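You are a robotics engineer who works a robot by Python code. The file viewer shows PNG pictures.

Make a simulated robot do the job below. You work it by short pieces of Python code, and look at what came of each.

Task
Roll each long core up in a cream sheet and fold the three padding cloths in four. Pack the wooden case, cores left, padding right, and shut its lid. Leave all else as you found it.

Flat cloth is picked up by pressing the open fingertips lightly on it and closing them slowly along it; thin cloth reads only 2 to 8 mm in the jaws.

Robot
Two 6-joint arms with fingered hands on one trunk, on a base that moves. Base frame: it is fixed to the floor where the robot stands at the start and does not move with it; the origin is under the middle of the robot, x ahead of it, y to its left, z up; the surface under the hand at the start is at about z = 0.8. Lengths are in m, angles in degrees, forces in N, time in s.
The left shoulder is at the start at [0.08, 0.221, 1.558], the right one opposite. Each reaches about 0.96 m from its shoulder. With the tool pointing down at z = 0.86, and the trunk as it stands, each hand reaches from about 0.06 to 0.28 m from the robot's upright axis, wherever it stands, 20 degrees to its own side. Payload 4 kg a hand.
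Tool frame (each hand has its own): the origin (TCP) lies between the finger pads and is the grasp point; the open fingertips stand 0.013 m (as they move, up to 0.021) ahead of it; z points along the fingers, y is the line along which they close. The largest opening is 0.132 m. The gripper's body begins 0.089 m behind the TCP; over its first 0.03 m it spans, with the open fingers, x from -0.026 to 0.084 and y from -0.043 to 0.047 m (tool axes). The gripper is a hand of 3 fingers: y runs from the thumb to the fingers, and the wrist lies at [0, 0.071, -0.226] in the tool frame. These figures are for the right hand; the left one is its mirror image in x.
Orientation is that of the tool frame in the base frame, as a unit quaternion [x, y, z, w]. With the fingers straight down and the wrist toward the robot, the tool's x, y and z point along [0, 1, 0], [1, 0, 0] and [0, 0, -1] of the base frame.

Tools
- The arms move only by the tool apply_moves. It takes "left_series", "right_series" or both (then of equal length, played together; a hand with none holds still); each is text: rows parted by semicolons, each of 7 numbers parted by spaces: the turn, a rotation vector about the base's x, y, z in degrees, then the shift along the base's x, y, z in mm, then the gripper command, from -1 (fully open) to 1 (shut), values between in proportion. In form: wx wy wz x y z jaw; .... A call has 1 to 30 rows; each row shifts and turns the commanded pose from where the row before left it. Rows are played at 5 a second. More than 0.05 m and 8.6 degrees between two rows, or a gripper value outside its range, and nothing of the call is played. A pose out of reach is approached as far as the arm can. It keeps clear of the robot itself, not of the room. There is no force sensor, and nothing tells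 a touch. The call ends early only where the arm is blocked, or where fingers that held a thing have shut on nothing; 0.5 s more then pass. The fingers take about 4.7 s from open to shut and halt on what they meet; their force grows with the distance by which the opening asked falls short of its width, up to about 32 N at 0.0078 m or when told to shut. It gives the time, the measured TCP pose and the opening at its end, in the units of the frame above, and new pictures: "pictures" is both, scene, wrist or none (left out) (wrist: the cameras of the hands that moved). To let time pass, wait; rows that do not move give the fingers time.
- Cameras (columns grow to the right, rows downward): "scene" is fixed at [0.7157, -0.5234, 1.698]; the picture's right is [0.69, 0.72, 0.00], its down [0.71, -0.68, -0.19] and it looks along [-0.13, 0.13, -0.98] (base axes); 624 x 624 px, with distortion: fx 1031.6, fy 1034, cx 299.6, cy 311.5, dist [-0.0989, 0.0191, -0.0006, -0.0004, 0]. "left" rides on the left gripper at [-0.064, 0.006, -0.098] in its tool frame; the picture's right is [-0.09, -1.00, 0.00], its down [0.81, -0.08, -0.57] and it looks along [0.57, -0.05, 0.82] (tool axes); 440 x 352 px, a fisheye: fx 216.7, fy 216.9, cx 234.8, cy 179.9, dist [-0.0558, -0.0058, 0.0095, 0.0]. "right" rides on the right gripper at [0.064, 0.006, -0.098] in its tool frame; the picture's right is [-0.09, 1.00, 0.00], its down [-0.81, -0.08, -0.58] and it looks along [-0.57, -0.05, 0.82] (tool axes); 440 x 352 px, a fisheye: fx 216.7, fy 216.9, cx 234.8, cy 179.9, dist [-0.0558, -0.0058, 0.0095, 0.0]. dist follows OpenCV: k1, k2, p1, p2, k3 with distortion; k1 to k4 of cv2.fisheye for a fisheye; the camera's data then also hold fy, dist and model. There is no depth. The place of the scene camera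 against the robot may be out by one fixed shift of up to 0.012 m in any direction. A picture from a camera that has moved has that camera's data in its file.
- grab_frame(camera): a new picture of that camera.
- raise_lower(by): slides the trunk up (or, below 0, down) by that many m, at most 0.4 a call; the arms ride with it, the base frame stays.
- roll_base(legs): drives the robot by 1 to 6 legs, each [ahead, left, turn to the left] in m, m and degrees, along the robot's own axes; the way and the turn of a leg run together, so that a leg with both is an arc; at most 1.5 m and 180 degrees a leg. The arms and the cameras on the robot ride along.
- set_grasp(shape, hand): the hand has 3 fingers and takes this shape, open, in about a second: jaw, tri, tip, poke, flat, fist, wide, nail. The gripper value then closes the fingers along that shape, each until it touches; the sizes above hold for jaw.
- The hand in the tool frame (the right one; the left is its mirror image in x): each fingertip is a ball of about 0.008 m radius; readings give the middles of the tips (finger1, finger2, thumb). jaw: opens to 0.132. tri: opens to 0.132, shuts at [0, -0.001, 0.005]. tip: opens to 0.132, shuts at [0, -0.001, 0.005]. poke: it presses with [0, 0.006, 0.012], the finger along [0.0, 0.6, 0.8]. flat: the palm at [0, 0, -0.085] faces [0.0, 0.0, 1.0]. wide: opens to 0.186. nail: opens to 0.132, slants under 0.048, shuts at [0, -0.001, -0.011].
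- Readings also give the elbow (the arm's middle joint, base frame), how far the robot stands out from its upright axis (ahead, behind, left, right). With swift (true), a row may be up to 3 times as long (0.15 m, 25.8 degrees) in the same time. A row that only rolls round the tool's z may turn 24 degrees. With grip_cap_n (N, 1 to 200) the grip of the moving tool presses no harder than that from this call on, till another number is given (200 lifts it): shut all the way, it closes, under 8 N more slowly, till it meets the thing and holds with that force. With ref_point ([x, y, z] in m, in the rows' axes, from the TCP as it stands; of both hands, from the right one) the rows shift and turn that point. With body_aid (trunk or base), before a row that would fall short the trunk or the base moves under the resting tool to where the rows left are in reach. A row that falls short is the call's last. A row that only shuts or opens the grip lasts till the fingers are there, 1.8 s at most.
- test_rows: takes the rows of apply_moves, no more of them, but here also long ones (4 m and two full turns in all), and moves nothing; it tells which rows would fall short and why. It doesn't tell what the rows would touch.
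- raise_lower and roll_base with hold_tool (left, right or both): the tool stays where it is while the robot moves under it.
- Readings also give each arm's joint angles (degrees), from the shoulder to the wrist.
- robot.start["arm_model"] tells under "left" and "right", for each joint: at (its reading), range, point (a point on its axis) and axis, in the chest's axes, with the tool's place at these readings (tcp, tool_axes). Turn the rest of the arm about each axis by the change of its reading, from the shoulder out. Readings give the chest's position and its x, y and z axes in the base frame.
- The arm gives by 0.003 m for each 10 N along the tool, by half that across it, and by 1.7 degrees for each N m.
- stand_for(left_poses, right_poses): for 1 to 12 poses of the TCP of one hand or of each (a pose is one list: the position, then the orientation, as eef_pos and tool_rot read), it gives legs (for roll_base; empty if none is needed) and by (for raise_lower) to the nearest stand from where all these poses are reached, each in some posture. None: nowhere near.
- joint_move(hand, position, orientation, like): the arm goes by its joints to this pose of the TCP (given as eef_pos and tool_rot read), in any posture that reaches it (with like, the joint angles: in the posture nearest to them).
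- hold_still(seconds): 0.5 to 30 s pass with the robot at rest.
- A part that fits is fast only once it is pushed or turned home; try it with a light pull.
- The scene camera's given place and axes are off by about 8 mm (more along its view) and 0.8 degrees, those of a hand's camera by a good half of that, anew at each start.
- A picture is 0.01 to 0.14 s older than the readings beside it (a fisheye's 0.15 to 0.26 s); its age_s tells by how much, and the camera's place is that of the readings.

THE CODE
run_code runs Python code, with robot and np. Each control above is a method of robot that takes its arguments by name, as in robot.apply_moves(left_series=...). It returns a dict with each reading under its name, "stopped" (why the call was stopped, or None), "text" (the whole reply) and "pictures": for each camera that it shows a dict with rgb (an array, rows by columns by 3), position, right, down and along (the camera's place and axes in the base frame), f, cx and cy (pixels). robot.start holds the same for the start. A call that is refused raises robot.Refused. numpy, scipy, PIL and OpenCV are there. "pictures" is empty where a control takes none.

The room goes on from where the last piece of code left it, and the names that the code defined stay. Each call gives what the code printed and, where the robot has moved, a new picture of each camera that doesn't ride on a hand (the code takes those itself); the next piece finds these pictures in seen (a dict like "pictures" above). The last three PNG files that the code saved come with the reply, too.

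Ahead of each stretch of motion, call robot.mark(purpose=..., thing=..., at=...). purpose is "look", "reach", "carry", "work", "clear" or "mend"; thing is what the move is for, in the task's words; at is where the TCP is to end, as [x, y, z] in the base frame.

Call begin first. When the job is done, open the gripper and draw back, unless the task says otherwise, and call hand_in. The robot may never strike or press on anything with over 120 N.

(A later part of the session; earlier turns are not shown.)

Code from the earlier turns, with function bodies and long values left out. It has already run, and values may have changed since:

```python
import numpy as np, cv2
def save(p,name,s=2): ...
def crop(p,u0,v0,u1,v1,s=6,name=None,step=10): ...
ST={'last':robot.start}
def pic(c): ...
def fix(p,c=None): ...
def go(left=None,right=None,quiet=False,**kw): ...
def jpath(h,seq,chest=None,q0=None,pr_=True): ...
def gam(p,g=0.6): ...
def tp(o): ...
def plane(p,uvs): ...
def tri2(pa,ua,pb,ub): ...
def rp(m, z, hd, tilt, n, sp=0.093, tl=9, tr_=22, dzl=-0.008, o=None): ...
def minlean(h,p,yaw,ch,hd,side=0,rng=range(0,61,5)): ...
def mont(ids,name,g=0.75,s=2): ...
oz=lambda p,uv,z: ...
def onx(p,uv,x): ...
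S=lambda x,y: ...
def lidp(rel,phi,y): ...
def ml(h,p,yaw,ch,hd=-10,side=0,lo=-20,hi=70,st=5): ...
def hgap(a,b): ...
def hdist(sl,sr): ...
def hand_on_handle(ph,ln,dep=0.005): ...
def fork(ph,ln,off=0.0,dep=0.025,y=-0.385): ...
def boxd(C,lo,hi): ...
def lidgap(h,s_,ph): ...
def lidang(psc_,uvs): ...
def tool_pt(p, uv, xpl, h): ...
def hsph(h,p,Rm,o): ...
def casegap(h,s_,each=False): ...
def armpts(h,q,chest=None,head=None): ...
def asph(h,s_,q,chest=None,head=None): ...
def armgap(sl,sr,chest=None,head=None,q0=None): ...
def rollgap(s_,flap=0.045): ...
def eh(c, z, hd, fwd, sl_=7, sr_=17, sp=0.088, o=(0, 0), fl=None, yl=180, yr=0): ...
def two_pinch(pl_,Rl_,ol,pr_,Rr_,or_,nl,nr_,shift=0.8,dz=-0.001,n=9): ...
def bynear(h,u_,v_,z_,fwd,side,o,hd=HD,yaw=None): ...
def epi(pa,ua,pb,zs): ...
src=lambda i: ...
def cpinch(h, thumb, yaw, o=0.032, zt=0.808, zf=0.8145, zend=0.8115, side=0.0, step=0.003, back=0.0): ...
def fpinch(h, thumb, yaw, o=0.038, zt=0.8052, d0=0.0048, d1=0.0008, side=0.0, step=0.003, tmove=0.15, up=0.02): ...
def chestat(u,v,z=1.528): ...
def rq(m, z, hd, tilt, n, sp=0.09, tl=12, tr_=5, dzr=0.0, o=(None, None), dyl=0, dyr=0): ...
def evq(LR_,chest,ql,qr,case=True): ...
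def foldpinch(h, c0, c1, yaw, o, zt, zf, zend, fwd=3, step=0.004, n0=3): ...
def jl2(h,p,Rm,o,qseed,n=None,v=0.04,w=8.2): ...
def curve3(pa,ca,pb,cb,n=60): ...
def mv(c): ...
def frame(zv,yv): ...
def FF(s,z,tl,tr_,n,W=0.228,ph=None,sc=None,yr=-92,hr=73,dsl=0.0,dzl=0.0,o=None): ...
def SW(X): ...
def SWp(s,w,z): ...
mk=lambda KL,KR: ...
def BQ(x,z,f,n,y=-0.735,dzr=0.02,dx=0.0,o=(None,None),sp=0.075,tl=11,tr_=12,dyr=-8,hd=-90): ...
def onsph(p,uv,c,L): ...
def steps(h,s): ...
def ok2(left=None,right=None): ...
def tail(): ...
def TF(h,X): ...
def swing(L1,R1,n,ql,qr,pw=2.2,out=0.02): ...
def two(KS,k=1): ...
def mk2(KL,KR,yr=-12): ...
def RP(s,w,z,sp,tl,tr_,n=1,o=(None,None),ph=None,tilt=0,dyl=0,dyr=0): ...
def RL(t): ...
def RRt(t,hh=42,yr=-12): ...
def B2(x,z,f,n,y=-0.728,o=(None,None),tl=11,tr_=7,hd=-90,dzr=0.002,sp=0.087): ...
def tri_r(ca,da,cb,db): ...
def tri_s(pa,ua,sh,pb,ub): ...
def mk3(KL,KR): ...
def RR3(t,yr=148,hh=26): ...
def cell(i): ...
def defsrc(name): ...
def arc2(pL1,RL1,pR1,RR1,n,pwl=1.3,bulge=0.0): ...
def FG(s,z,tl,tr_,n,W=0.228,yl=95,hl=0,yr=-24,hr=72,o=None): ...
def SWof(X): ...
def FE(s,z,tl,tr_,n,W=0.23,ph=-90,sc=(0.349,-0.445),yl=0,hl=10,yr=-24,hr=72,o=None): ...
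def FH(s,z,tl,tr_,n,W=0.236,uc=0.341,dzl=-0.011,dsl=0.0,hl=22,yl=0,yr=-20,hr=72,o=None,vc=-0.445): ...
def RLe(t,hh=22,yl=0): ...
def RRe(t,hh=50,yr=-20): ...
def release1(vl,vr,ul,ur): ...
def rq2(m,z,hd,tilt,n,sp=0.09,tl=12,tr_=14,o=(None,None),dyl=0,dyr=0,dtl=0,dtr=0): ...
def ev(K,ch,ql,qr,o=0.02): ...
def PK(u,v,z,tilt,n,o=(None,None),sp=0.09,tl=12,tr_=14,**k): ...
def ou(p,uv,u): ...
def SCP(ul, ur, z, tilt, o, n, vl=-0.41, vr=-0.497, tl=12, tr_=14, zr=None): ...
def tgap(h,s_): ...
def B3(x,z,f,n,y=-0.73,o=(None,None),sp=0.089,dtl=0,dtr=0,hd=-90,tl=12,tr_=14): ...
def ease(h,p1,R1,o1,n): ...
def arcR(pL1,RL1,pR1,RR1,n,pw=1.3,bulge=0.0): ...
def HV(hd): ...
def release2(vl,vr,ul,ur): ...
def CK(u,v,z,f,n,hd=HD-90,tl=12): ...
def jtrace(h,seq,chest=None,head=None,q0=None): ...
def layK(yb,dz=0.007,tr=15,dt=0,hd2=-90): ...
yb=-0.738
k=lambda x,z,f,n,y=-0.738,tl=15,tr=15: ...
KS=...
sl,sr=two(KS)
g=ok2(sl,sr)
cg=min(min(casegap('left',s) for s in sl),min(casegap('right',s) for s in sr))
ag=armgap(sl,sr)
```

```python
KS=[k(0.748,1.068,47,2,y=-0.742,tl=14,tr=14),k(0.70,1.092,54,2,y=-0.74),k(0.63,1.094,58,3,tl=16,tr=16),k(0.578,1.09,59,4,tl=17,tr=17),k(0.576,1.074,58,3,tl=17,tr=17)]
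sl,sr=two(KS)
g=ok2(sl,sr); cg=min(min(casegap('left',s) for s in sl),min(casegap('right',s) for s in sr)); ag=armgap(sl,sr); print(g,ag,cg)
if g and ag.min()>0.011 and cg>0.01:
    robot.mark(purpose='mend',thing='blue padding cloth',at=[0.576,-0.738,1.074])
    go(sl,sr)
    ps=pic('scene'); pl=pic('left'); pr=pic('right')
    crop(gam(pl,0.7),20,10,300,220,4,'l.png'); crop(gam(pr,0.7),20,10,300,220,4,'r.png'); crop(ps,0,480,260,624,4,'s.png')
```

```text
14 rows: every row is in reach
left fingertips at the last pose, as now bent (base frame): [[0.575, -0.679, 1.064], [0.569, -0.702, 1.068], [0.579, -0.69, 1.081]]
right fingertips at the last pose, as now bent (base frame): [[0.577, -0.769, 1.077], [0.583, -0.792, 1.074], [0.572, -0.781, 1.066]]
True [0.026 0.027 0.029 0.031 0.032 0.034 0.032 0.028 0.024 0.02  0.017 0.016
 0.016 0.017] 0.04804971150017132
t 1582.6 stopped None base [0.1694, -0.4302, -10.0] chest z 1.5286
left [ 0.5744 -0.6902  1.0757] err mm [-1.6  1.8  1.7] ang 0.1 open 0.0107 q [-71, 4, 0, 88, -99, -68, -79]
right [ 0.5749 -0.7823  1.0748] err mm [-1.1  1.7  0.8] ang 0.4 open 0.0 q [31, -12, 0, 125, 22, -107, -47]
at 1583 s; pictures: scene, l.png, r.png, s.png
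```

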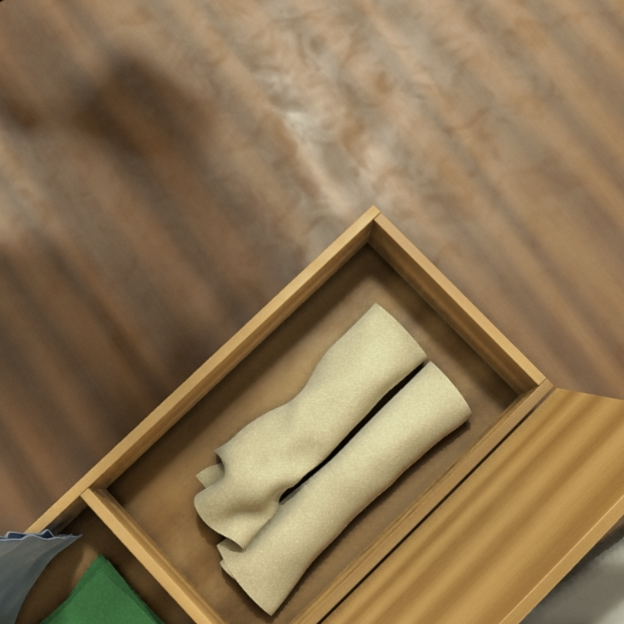

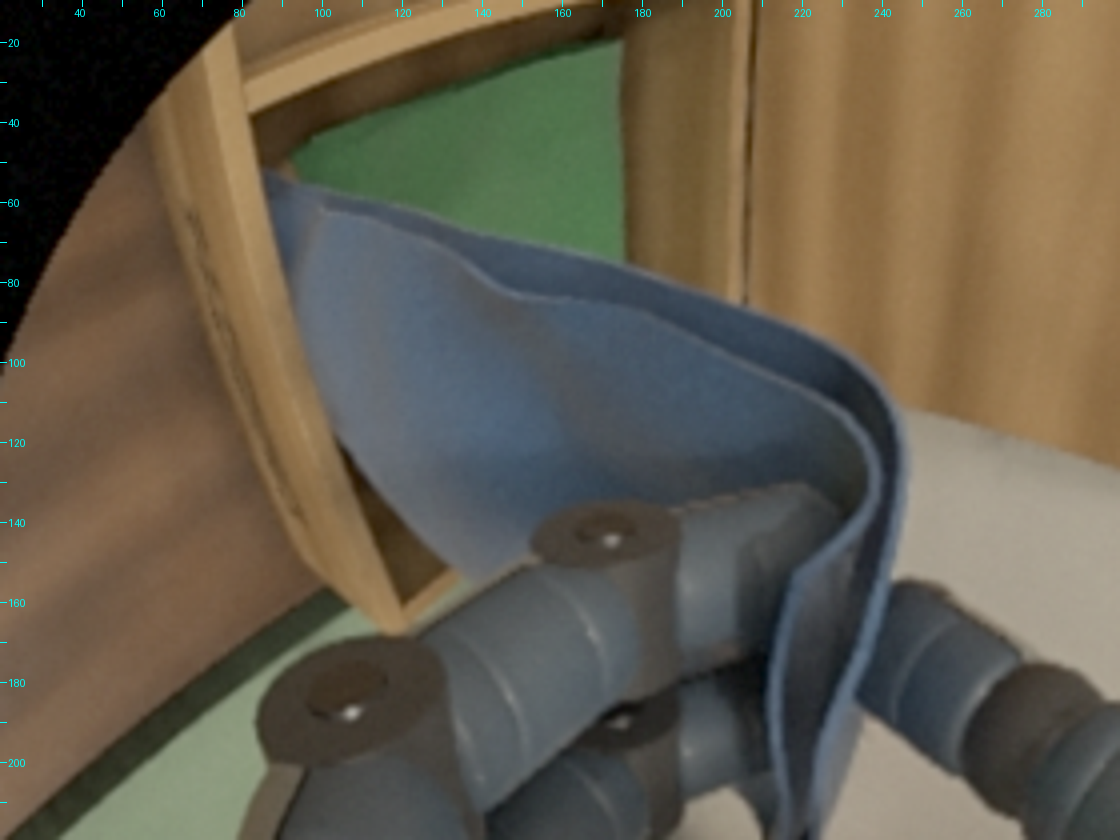

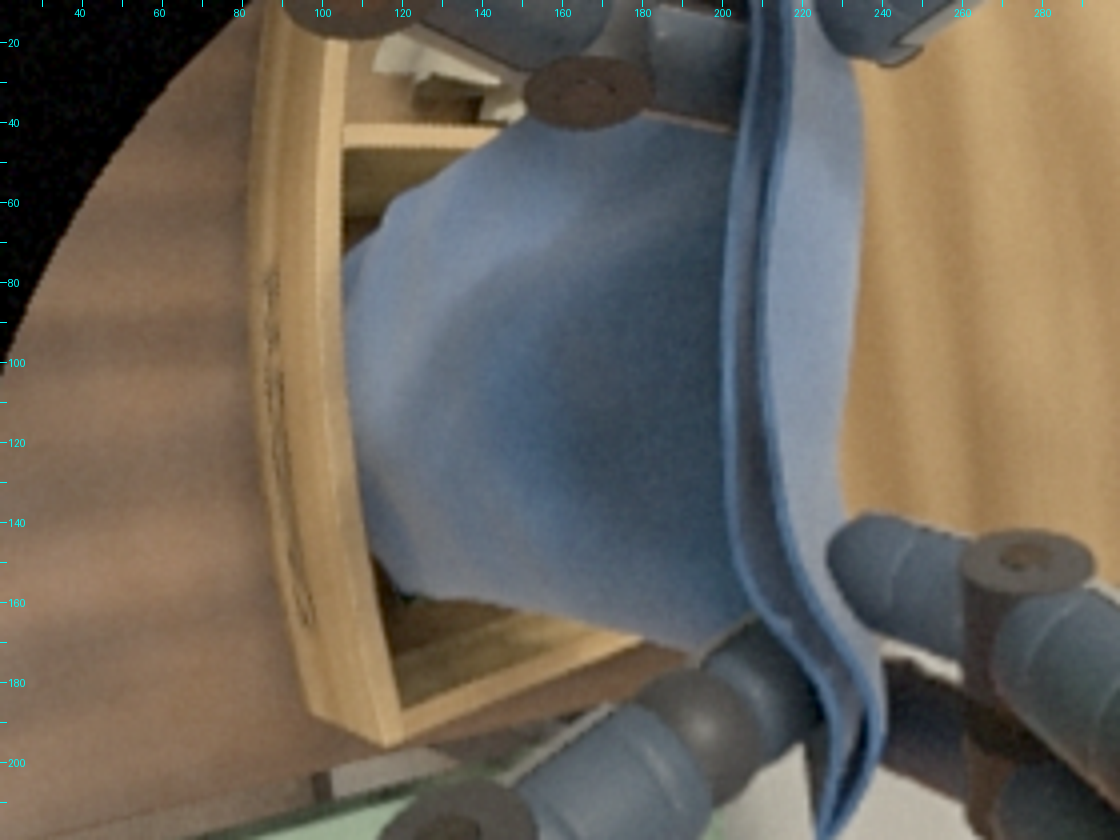

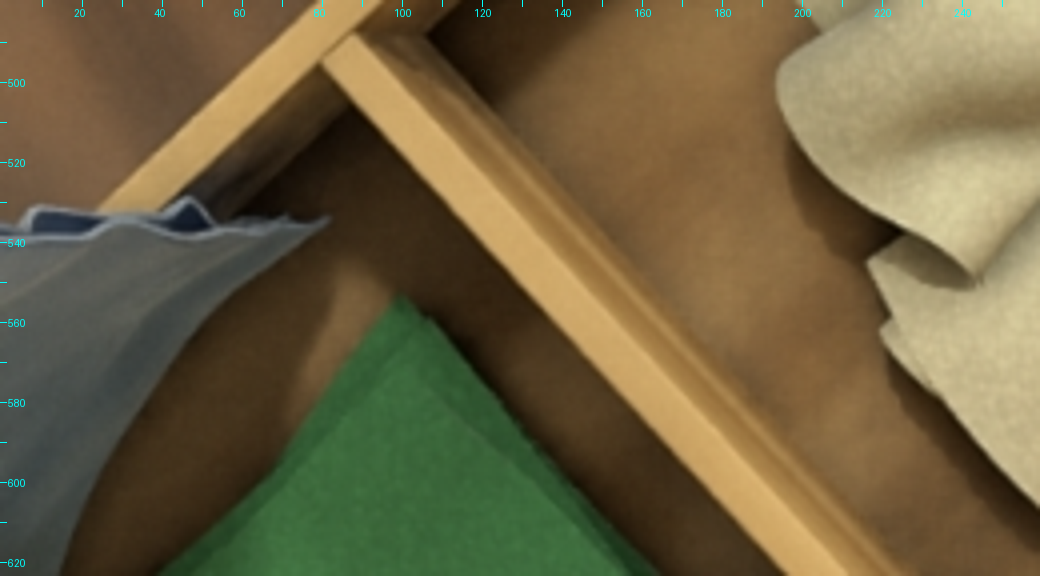

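```python
KS=[k(0.586,1.061,56,2,tl=17,tr=17),k(0.622,1.054,52,2,tl=16,tr=15),k(0.662,1.046,47,2,tl=15,tr=14),k(0.694,1.035,43,2,tl=14,tr=14),k(0.720,1.008,38,2,tl=13,tr=14)]
sl,sr=two(KS)
g=ok2(sl,sr); cg=min(min(casegap('left',s) for s in sl),min(casegap('right',s) for s in sr)); ag=armgap(sl,sr); print(g,ag,cg)
if g and ag.min()>0.011 and cg>0.01:
    robot.mark(purpose='carry',thing='blue padding cloth',at=[0.72,-0.738,1.008])
    go(sl,sr)
    ps=pic('scene'); pl=pic('left'); pr=pic('right')
    crop(gam(pl,0.7),20,10,300,220,4,'l.png'); crop(gam(pr,0.7),20,10,300,220,4,'r.png')
```

```text
10 rows: every row is in reach
left fingertips at the last pose, as now bent (base frame): [[0.715, -0.679, 0.999], [0.711, -0.702, 1.003], [0.725, -0.69, 1.013]]
right fingertips at the last pose, as now bent (base frame): [[0.722, -0.769, 1.01], [0.726, -0.793, 1.005], [0.713, -0.781, 1.001]]
True [0.02  0.024 0.026 0.03  0.031 0.029 0.028 0.027 0.026 0.025] 0.0777952725920287
t 1585.3 stopped None base [0.1694, -0.4302, -10.0] chest z 1.5286
left [ 0.7183 -0.6901  1.0095] err mm [-1.7  1.9  1.5] ang 0.3 open 0.0107 q [-50, 15, 0, 75, -76, -51, -89]
right [ 0.7187 -0.782   1.0092] err mm [-1.3  2.   1.2] ang 0.3 open 0.0 q [12, 13, 0, 92, 10, -112, -28]
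at 1586 s; pictures: scene, l.png, r.png
```

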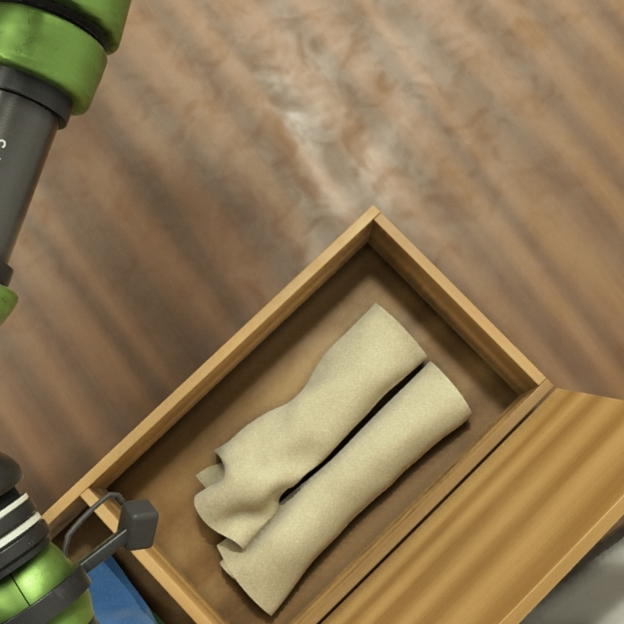

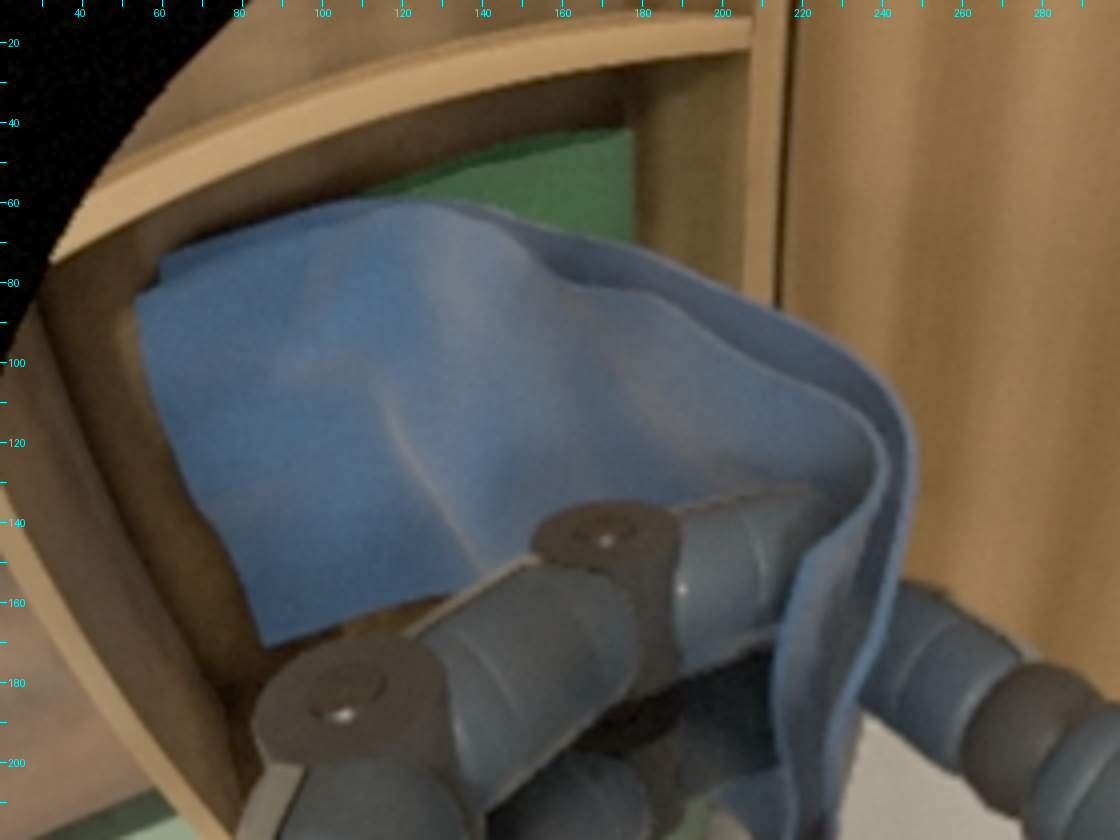

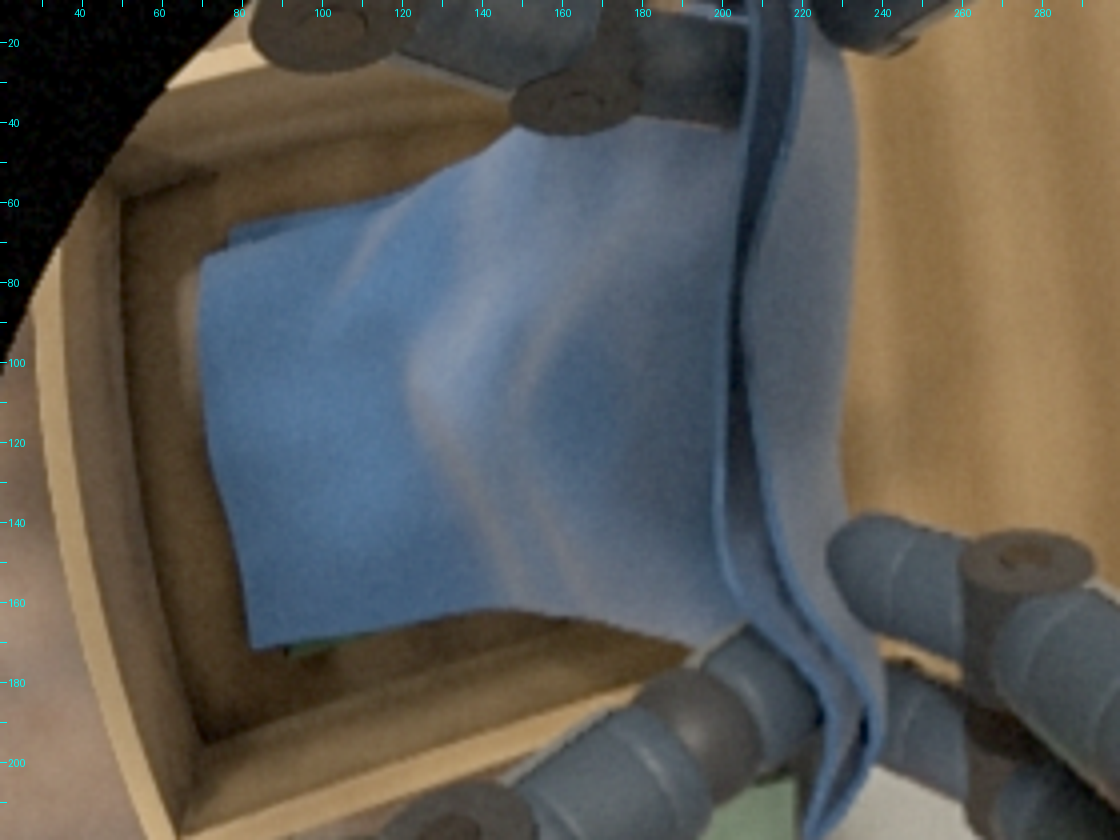

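```python
print(tri2(pl,(53,84),pr,(70,74)),tri2(pl,(59,74),pr,(77,67)),tri2(pl,(85,171),pr,(82,171)))
for p,pts in ((pl,[(53,84),(59,74),(68,133),(85,171)]),(pr,[(70,74),(77,67),(71,120),(82,171)])):
    for uv in pts: print(uv,np.round(oz(fix(p),uv,0.82),3))
# tails beyond the grip
for h,p,pts in (('left',pl,[(220,148),(238,195)]),('right',pr,[(225,219)])):
    print(h,ST['last'][h+'_fingertips'])
crop(gam(pl,0.7),150,100,330,300,4,'l.png'); crop(gam(pr,0.7),150,80,330,260,4,'r.png')
```

```text
(array([ 0.62035725, -0.6651188 ,  0.81304204]), np.float64(0.005280703528004612)) (array([ 0.63025394, -0.65747551,  0.81102323]), np.float64(0.005524459808452905)) (array([ 0.62103677, -0.79015619,  0.82740892]), np.float64(0.004116899068670286))
(53, 84) [ 0.62  -0.665  0.82 ]
(59, 74) [ 0.63  -0.657  0.82 ]
(68, 133) [ 0.618 -0.732  0.82 ]
(85, 171) [ 0.617 -0.798  0.82 ]
(70, 74) [ 0.623 -0.67   0.82 ]
(77, 67) [ 0.633 -0.663  0.82 ]
(71, 120) [ 0.62  -0.728  0.82 ]
(82, 171) [ 0.622 -0.794  0.82 ]
left [[-0.0125, 0.0094, 0.0037], [0.0117, 0.0093, 0.003], [0.0001, -0.007, 0.001]]
right [[0.0125, 0.0025, 0.0053], [-0.0124, 0.0031, 0.0045], [-0.0001, -0.0091, 0.0031]]
at 1586 s; pictures: l.png, r.png
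```

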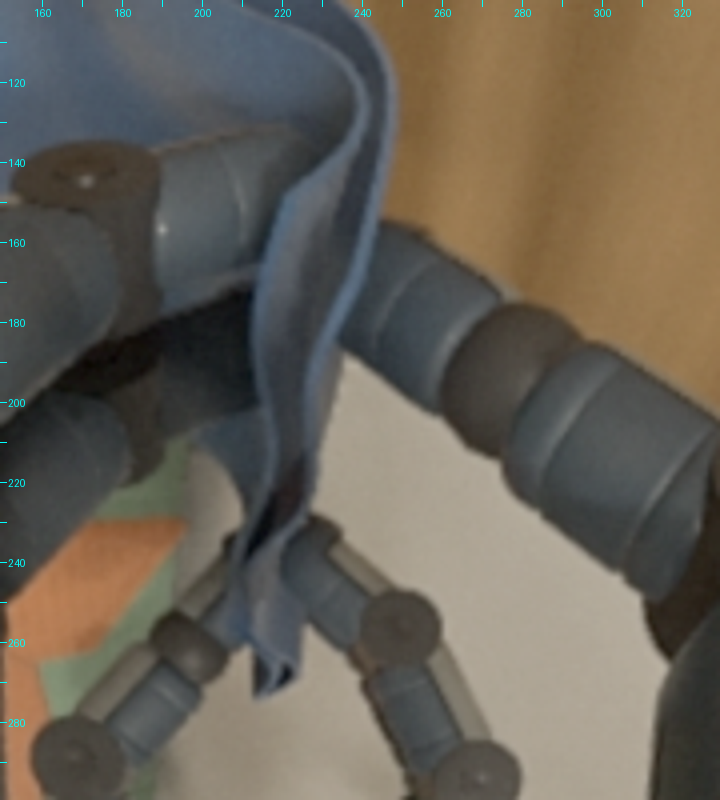

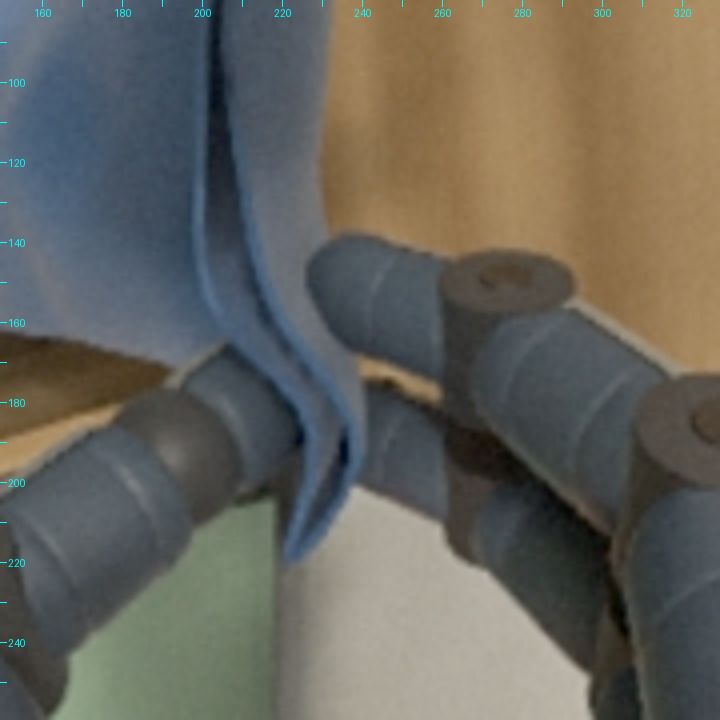

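```python
k=lambda x,z,f,n,y=-0.73,tl=12,tr=14,**kw: B3(x,z,f,n,y=y,tl=tl,tr_=tr,sp=kw.pop('sp',0.092),**kw)
KS=[k(0.740,0.968,31,3,y=-0.734),k(0.747,0.934,26,2,y=-0.732),k(0.737,0.904,22,2),k(0.705,0.880,18,3),k(0.675,0.860,14,3),k(0.657,0.847,10,3)]
sl,sr=two(KS)
g=ok2(sl,sr); cg=[round(min(casegap('left',a),casegap('right',b)),3) for a,b in zip(sl,sr)]; ag=armgap(sl,sr); print(g,ag,cg)
RK=[k(0.655,0.845,8,2,o=(0.008,0.008)),k(0.649,0.846,4,4,o=(0.028,0.028)),k(0.645,0.855,3,3,o=(0.03,0.03)),k(0.640,0.88,5,3,o=(0.03,0.03)),k(0.638,0.91,14,3,o=(0.03,0.03))]
for K in RK: print([casegap(h,(K[i][0],K[i][1],K[i][2]),True) for i,h in enumerate(('left','right'))])
if g and ag.min()>0.011 and min(cg)>0.004:
    robot.mark(purpose='work',thing='blue padding cloth',at=[0.657,-0.73,0.847])
    go(sl,sr)
    ps=pic('scene'); pl=pic('left'); pr=pic('right')
    save(gam(pl,0.7),'l.png',2); save(gam(pr,0.7),'r.png',2)
```

```text
16 rows: every row is in reach
left fingertips at the last pose, as now bent (base frame): [[0.648, -0.671, 0.842], [0.646, -0.694, 0.846], [0.663, -0.682, 0.849]]
right fingertips at the last pose, as now bent (base frame): [[0.659, -0.761, 0.847], [0.66, -0.785, 0.841], [0.647, -0.774, 0.844]]
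True [0.024 0.024 0.023 0.023 0.023 0.023 0.023 0.023 0.023 0.023 0.023 0.023
 0.023 0.023 0.023 0.023] [np.float64(0.068), np.float64(0.058), np.float64(0.049), np.float64(0.041), np.float64(0.035), np.float64(0.034), np.float64(0.029), np.float64(0.025), np.float64(0.021), np.float64(0.019), np.float64(0.017), np.float64(0.015), np.float64(0.013), np.float64(0.011), np.float64(0.01), np.float64(0.01)]
[array([0.0081, 0.0801, 0.2583, 0.1242, 0.0096, 0.018 , 0.0896, 0.027 ]), array([0.0065, 0.0806, 0.4019, 0.0191, 0.1056, 0.0204, 0.0793, 0.0294])]
[array([0.0004, 0.0767, 0.2587, 0.1242, 0.0103, 0.0191, 0.0861, 0.0281]), array([0.0007, 0.0773, 0.4022, 0.0191, 0.1066, 0.0216, 0.0692, 0.0306])]
[array([0.0012, 0.081 , 0.2606, 0.1242, 0.0137, 0.0284, 0.09  , 0.0374]), array([0.0013, 0.0814, 0.4041, 0.0223, 0.1127, 0.0305, 0.0713, 0.0395])]
[array([0.0053, 0.0944, 0.2671, 0.1242, 0.0203, 0.0526, 0.1031, 0.0616]), array([0.0059, 0.0947, 0.4102, 0.0303, 0.1151, 0.0551, 0.0905, 0.0641])]
[array([0.0216, 0.1109, 0.2763, 0.1259, 0.0291, 0.0793, 0.1172, 0.0883]), array([0.0224, 0.1102, 0.4187, 0.0424, 0.1194, 0.0815, 0.117 , 0.0905])]
t 1589.3 stopped None base [0.1694, -0.4302, -10.0] chest z 1.5286
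left [ 0.6558 -0.6817  0.849 ] err mm [-1.2  2.3  2. ] ang 0.1 open 0.0106 q [-48, 21, 0, 52, -52, -46, -90]
right [ 0.6559 -0.7741  0.8483] err mm [-1.1  1.9  1.3] ang 0.3 open 0.0 q [10, 23, 0, 53, 0, -108, -26]
at 1589 s; pictures: scene, l.png, r.png
```

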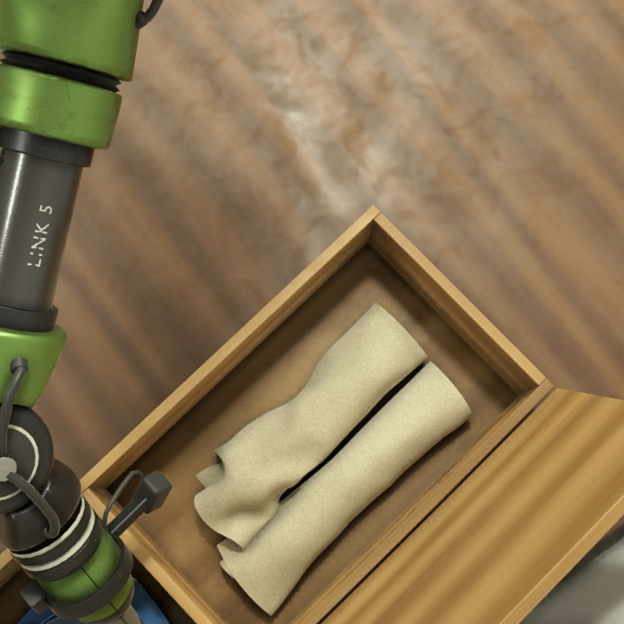

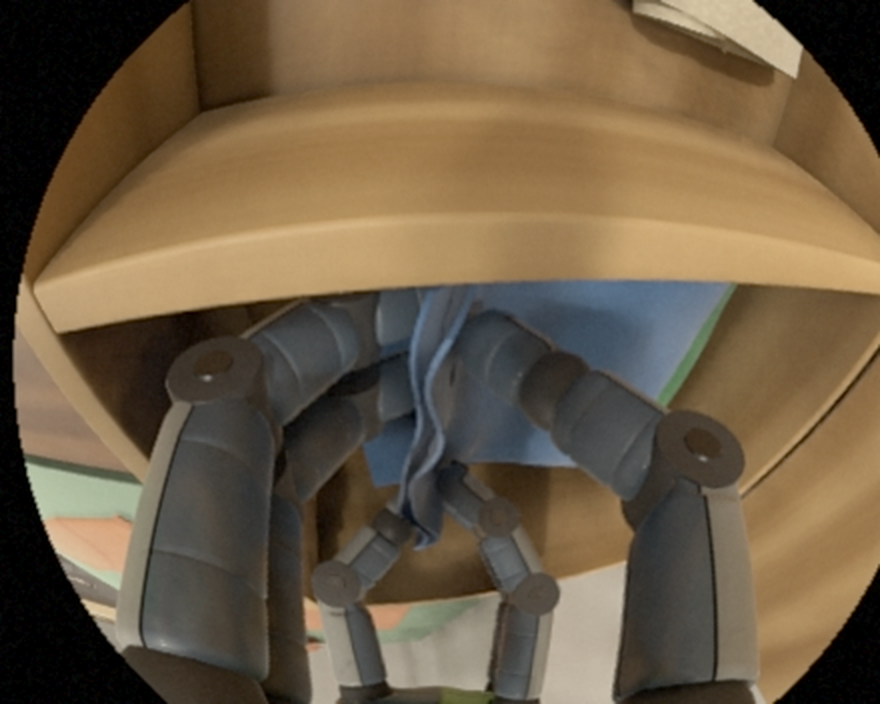

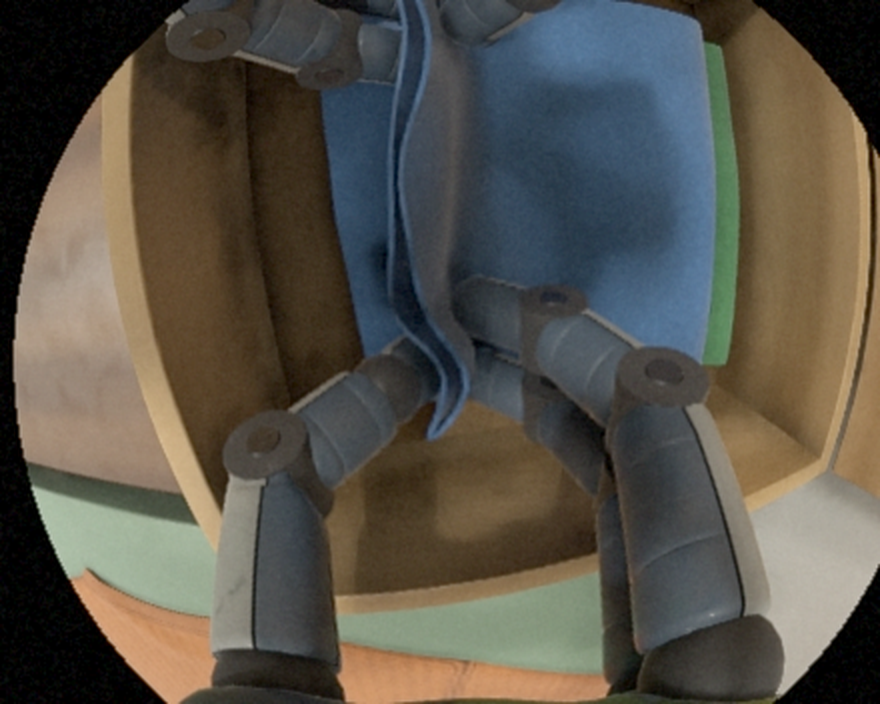

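```python
oo=lambda a:(a,a)
RK=[k(0.656,0.845,6,2,o=oo(0.008)),k(0.652,0.846,1,4,o=oo(0.026)),k(0.647,0.856,-1,3,o=oo(0.027)),k(0.641,0.88,2,3,o=oo(0.027)),k(0.636,0.91,14,3,o=oo(0.027)),k(0.638,0.95,30,3,y=-0.725,sp=0.10,tl=15,o=oo(0.035))]
sl,sr=two(RK)
g=ok2(sl,sr); cg=[round(float(min(casegap('left',a),casegap('right',b))),4) for a,b in zip(sl,sr)]; ag=armgap(sl,sr); print(g,ag,cg)
print([int(q[5]) for q,e in jpath('right',sr,pr_=False)])
```

```text
18 rows: right hand would fall short: row 11, 12, 13, 14, 15, 16, 17, 18 (row 11: joint 5 at its end (1 is at the shoulder); short by 0.01 m and 1.0 degrees; another posture of the arm reaches the last pose; with body_aid the robot looks for a place from which the rows are in reach)
left fingertips at the last pose, as now bent (base frame): [[0.632, -0.662, 0.941], [0.628, -0.685, 0.946], [0.643, -0.673, 0.954]]
right fingertips at the last pose, as now bent (base frame): [[0.64, -0.76, 0.951], [0.643, -0.784, 0.946], [0.63, -0.773, 0.944]]
False [0.023 0.023 0.023 0.023 0.023 0.023 0.023 0.023 0.023 0.023 0.023 0.023
 0.023 0.023 0.024 0.028 0.032 0.037] [0.0095, 0.0092, 0.0082, 0.0074, 0.0069, 0.0069, 0.0066, 0.0069, 0.0067, 0.0071, 0.0067, 0.0092, 0.0128, 0.0162, 0.0226, 0.0297, 0.0388, 0.0472]
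[-106, -106, -106, -106, -106, -106, -107, -109, -110, -113, -115, -115, -115, -115, -115, -115, -115, -112]
at 1589 s; pictures: scene
```

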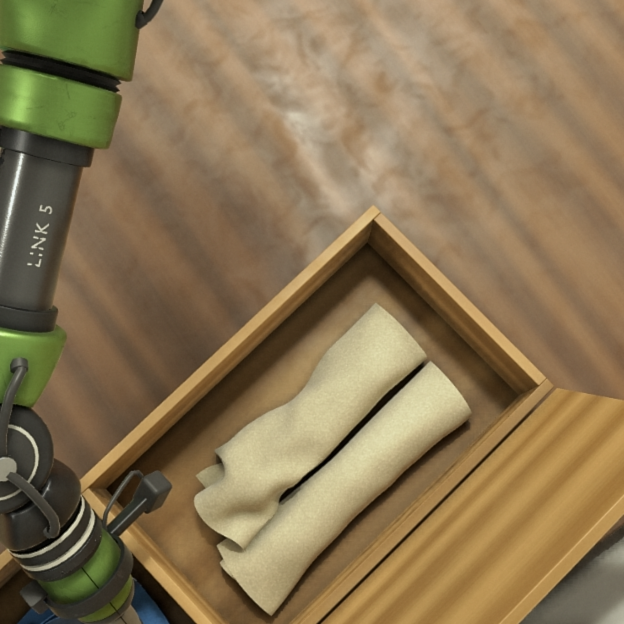

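```python
RK=[k(0.656,0.845,6,2,o=oo(0.008)),k(0.652,0.846,1,4,o=oo(0.026)),k(0.647,0.856,0,3,o=oo(0.027)),k(0.642,0.88,7,3,o=oo(0.027)),k(0.636,0.91,20,3,o=oo(0.027)),k(0.636,0.95,33,3,y=-0.725,sp=0.10,tl=15,o=oo(0.035))]
sl,sr=two(RK)
g=ok2(sl,sr); cg=[round(float(min(casegap('left',a),casegap('right',b))),4) for a,b in zip(sl,sr)]; ag=armgap(sl,sr); print(g,ag,cg)
if g and ag.min()>0.011 and min(cg)>0.0035:
    robot.mark(purpose='clear',thing='blue padding cloth',at=[0.636,-0.725,0.95])
    go(sl,sr)
    ps=pic('scene'); pl=pic('left'); pr=pic('right')
    save(gam(pl,0.7),'l.png',2); save(gam(pr,0.7),'r.png',2)
```

```text
18 rows: right hand would fall short: row 11, 12, 13 (row 11: joint 5 at its end (1 is at the shoulder); short by 0.008 m and 2.0 degrees; another posture of the arm reaches the last pose; with body_aid the robot looks for a place from which the rows are in reach)
left fingertips at the last pose, as now bent (base frame): [[0.63, -0.662, 0.941], [0.626, -0.685, 0.946], [0.641, -0.673, 0.954]]
right fingertips at the last pose, as now bent (base frame): [[0.638, -0.76, 0.951], [0.641, -0.784, 0.946], [0.628, -0.773, 0.944]]
False [0.023 0.023 0.023 0.023 0.023 0.023 0.023 0.023 0.023 0.023 0.023 0.023
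 0.023 0.023 0.024 0.028 0.032 0.037] [0.0095, 0.0092, 0.0082, 0.0074, 0.0069, 0.0069, 0.0063, 0.0063, 0.0062, 0.0056, 0.0056, 0.0072, 0.0101, 0.0148, 0.0204, 0.0283, 0.0378, 0.0464]
at 1589 s; pictures: scene
```

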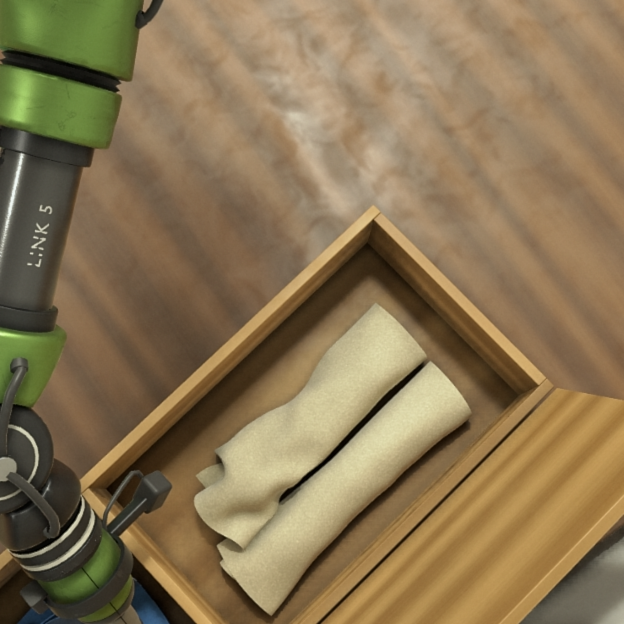

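```python
RK=[k(0.656,0.845,6,2,o=oo(0.008)),k(0.653,0.846,2,4,o=oo(0.026)),k(0.649,0.856,3,3,o=oo(0.027)),k(0.645,0.88,12,3,o=oo(0.027)),k(0.638,0.91,23,3,o=oo(0.027)),k(0.636,0.95,34,3,y=-0.725,sp=0.10,tl=15,o=oo(0.035))]
sl,sr=two(RK)
g=ok2(sl,sr); cg=[round(float(min(casegap('left',a),casegap('right',b))),4) for a,b in zip(sl,sr)]; ag=armgap(sl,sr); print(g,ag,cg)
if g and ag.min()>0.011 and min(cg)>0.003:
    robot.mark(purpose='clear',thing='blue padding cloth',at=[0.636,-0.725,0.95])
    go(sl,sr)
    ps=pic('scene'); pl=pic('left'); pr=pic('right')
    save(gam(pl,0.7),'l.png',2); save(gam(pr,0.7),'r.png',2)
```

```text
18 rows: every row is in reach
left fingertips at the last pose, as now bent (base frame): [[0.63, -0.662, 0.941], [0.626, -0.685, 0.946], [0.641, -0.673, 0.954]]
right fingertips at the last pose, as now bent (base frame): [[0.638, -0.76, 0.951], [0.641, -0.784, 0.946], [0.629, -0.773, 0.944]]
True [0.023 0.023 0.023 0.023 0.023 0.023 0.023 0.023 0.023 0.023 0.023 0.023
 0.023 0.023 0.024 0.028 0.032 0.037] [0.0095, 0.0093, 0.0082, 0.0073, 0.0067, 0.0067, 0.0063, 0.0057, 0.0066, 0.0051, 0.0062, 0.0068, 0.0095, 0.0141, 0.0207, 0.0281, 0.0374, 0.0461]
t 1593.4 stopped None base [0.1694, -0.4301, -10.0] chest z 1.5286
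left [ 0.6342 -0.6725  0.9512] err mm [-1.8  2.5  1.2] ang 0.3 open 0.0343 q [-57, 7, 0, 78, -76, -55, -81]
right [ 0.6343 -0.7728  0.9511] err mm [-1.7  2.2  1.1] ang 0.4 open 0.0341 q [15, 2, 0, 97, 7, -110, -32]
at 1593 s; pictures: scene, l.png, r.png
```

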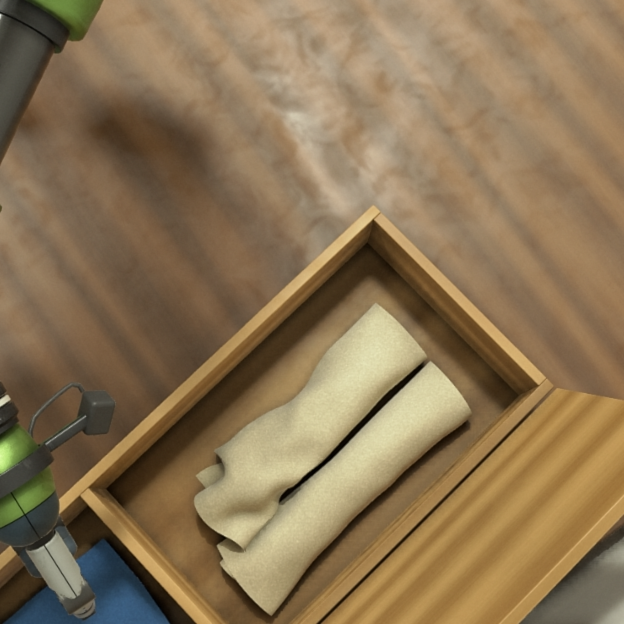

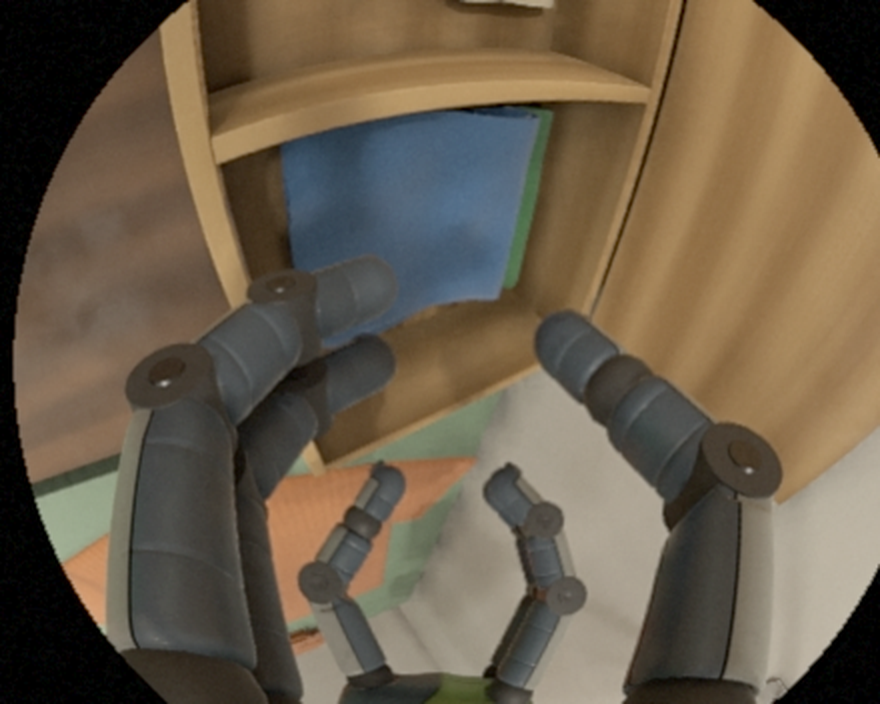

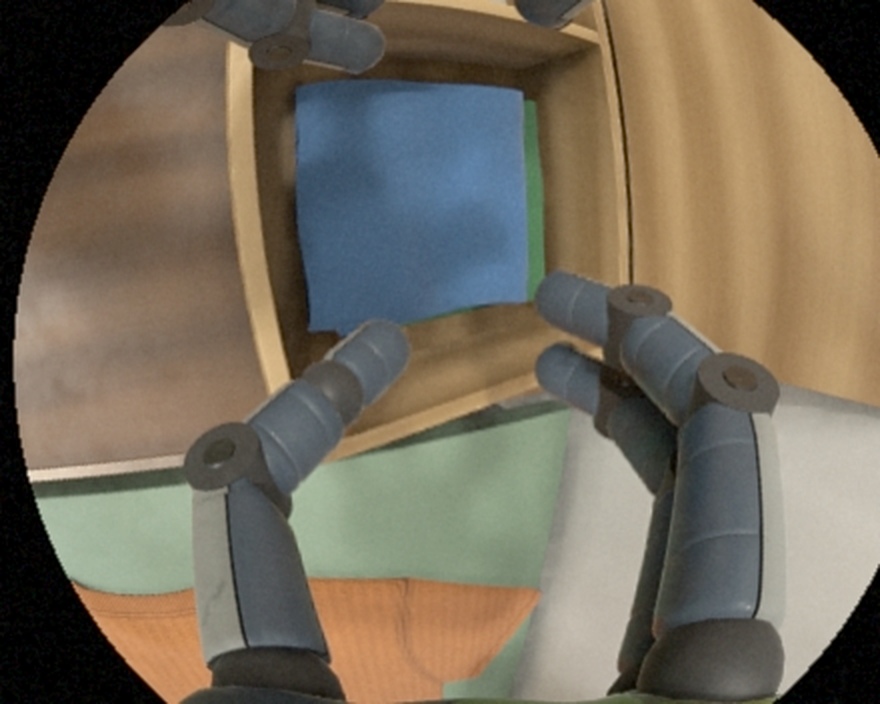

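```python
print(defsrc('cell')); print(defsrc('src'))
for n in ['PK','SCP','CK','FE','FH','release1','release2','leg_to','pinch','chain','lean','hsph']:
    print(defsrc(n))
```

```text
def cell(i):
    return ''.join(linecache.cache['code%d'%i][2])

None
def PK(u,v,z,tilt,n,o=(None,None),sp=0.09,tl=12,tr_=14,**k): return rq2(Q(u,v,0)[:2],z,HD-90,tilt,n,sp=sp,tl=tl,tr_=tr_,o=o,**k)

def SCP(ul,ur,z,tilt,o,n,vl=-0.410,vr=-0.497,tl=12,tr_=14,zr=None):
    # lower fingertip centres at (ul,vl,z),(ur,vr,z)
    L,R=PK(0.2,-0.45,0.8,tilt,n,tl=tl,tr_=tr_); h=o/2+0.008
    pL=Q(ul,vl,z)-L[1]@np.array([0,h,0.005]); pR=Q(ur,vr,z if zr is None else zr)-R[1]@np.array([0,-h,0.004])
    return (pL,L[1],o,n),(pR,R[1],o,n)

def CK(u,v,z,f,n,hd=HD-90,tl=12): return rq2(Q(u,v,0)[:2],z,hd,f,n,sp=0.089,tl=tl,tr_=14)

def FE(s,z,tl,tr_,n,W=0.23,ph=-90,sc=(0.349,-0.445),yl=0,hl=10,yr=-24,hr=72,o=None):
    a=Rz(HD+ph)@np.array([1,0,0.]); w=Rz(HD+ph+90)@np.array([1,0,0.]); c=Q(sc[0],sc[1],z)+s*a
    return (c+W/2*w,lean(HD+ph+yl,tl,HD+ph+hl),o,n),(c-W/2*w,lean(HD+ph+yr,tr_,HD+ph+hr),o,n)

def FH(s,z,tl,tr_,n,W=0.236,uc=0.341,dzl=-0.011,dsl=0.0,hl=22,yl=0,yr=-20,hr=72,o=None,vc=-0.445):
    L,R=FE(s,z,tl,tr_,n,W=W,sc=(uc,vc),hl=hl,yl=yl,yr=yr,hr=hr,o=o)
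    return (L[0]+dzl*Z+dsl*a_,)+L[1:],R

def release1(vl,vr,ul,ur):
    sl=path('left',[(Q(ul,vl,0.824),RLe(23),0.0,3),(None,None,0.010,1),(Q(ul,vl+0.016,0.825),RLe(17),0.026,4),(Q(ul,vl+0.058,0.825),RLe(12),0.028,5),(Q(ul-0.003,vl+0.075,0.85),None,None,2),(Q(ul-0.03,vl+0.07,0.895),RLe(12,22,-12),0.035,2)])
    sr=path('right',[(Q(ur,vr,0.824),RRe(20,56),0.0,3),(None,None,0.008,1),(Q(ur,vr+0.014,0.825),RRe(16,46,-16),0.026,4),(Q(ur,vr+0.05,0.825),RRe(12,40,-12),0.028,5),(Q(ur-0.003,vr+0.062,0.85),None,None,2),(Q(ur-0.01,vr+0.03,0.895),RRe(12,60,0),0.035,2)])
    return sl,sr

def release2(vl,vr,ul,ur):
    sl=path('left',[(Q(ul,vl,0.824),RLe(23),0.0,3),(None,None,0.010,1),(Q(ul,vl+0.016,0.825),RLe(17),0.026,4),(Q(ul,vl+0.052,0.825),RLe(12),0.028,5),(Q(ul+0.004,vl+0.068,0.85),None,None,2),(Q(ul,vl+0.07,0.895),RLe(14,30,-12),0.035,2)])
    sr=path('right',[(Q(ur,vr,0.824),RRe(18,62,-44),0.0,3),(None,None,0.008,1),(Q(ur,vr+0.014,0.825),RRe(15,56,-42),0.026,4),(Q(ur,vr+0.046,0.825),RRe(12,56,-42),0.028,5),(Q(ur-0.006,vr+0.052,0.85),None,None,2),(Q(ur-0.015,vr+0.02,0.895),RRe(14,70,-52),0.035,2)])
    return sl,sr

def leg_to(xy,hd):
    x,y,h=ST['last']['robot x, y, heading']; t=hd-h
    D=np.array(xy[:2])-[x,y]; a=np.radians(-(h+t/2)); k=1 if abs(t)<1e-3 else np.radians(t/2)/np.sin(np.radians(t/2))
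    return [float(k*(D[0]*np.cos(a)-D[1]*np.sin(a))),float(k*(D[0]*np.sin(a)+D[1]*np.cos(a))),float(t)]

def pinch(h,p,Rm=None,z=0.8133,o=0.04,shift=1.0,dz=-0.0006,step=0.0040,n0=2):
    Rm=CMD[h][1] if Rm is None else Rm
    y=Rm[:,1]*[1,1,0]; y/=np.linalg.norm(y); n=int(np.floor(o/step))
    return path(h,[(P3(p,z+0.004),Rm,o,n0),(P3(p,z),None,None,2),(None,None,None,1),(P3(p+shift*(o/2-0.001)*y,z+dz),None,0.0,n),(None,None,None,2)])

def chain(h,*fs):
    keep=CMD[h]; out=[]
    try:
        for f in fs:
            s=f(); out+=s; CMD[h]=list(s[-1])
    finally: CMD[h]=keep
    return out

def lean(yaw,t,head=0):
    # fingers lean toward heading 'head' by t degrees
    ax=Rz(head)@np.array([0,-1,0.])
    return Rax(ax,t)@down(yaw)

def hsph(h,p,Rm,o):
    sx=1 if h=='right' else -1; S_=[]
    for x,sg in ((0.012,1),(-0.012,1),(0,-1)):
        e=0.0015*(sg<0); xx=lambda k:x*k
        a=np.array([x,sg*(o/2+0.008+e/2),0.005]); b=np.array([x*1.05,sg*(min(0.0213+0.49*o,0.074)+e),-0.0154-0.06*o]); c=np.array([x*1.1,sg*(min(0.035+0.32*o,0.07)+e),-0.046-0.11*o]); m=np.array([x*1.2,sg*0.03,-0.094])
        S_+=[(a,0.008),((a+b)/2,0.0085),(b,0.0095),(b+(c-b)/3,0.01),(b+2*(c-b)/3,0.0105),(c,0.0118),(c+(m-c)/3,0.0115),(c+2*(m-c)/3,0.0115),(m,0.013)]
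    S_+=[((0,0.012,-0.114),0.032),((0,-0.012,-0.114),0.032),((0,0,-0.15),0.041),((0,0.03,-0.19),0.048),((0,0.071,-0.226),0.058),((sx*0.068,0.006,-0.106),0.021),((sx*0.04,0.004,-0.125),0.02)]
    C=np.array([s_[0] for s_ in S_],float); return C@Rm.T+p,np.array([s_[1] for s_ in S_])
at 1593 s; pictures: none, as the robot has not moved
```

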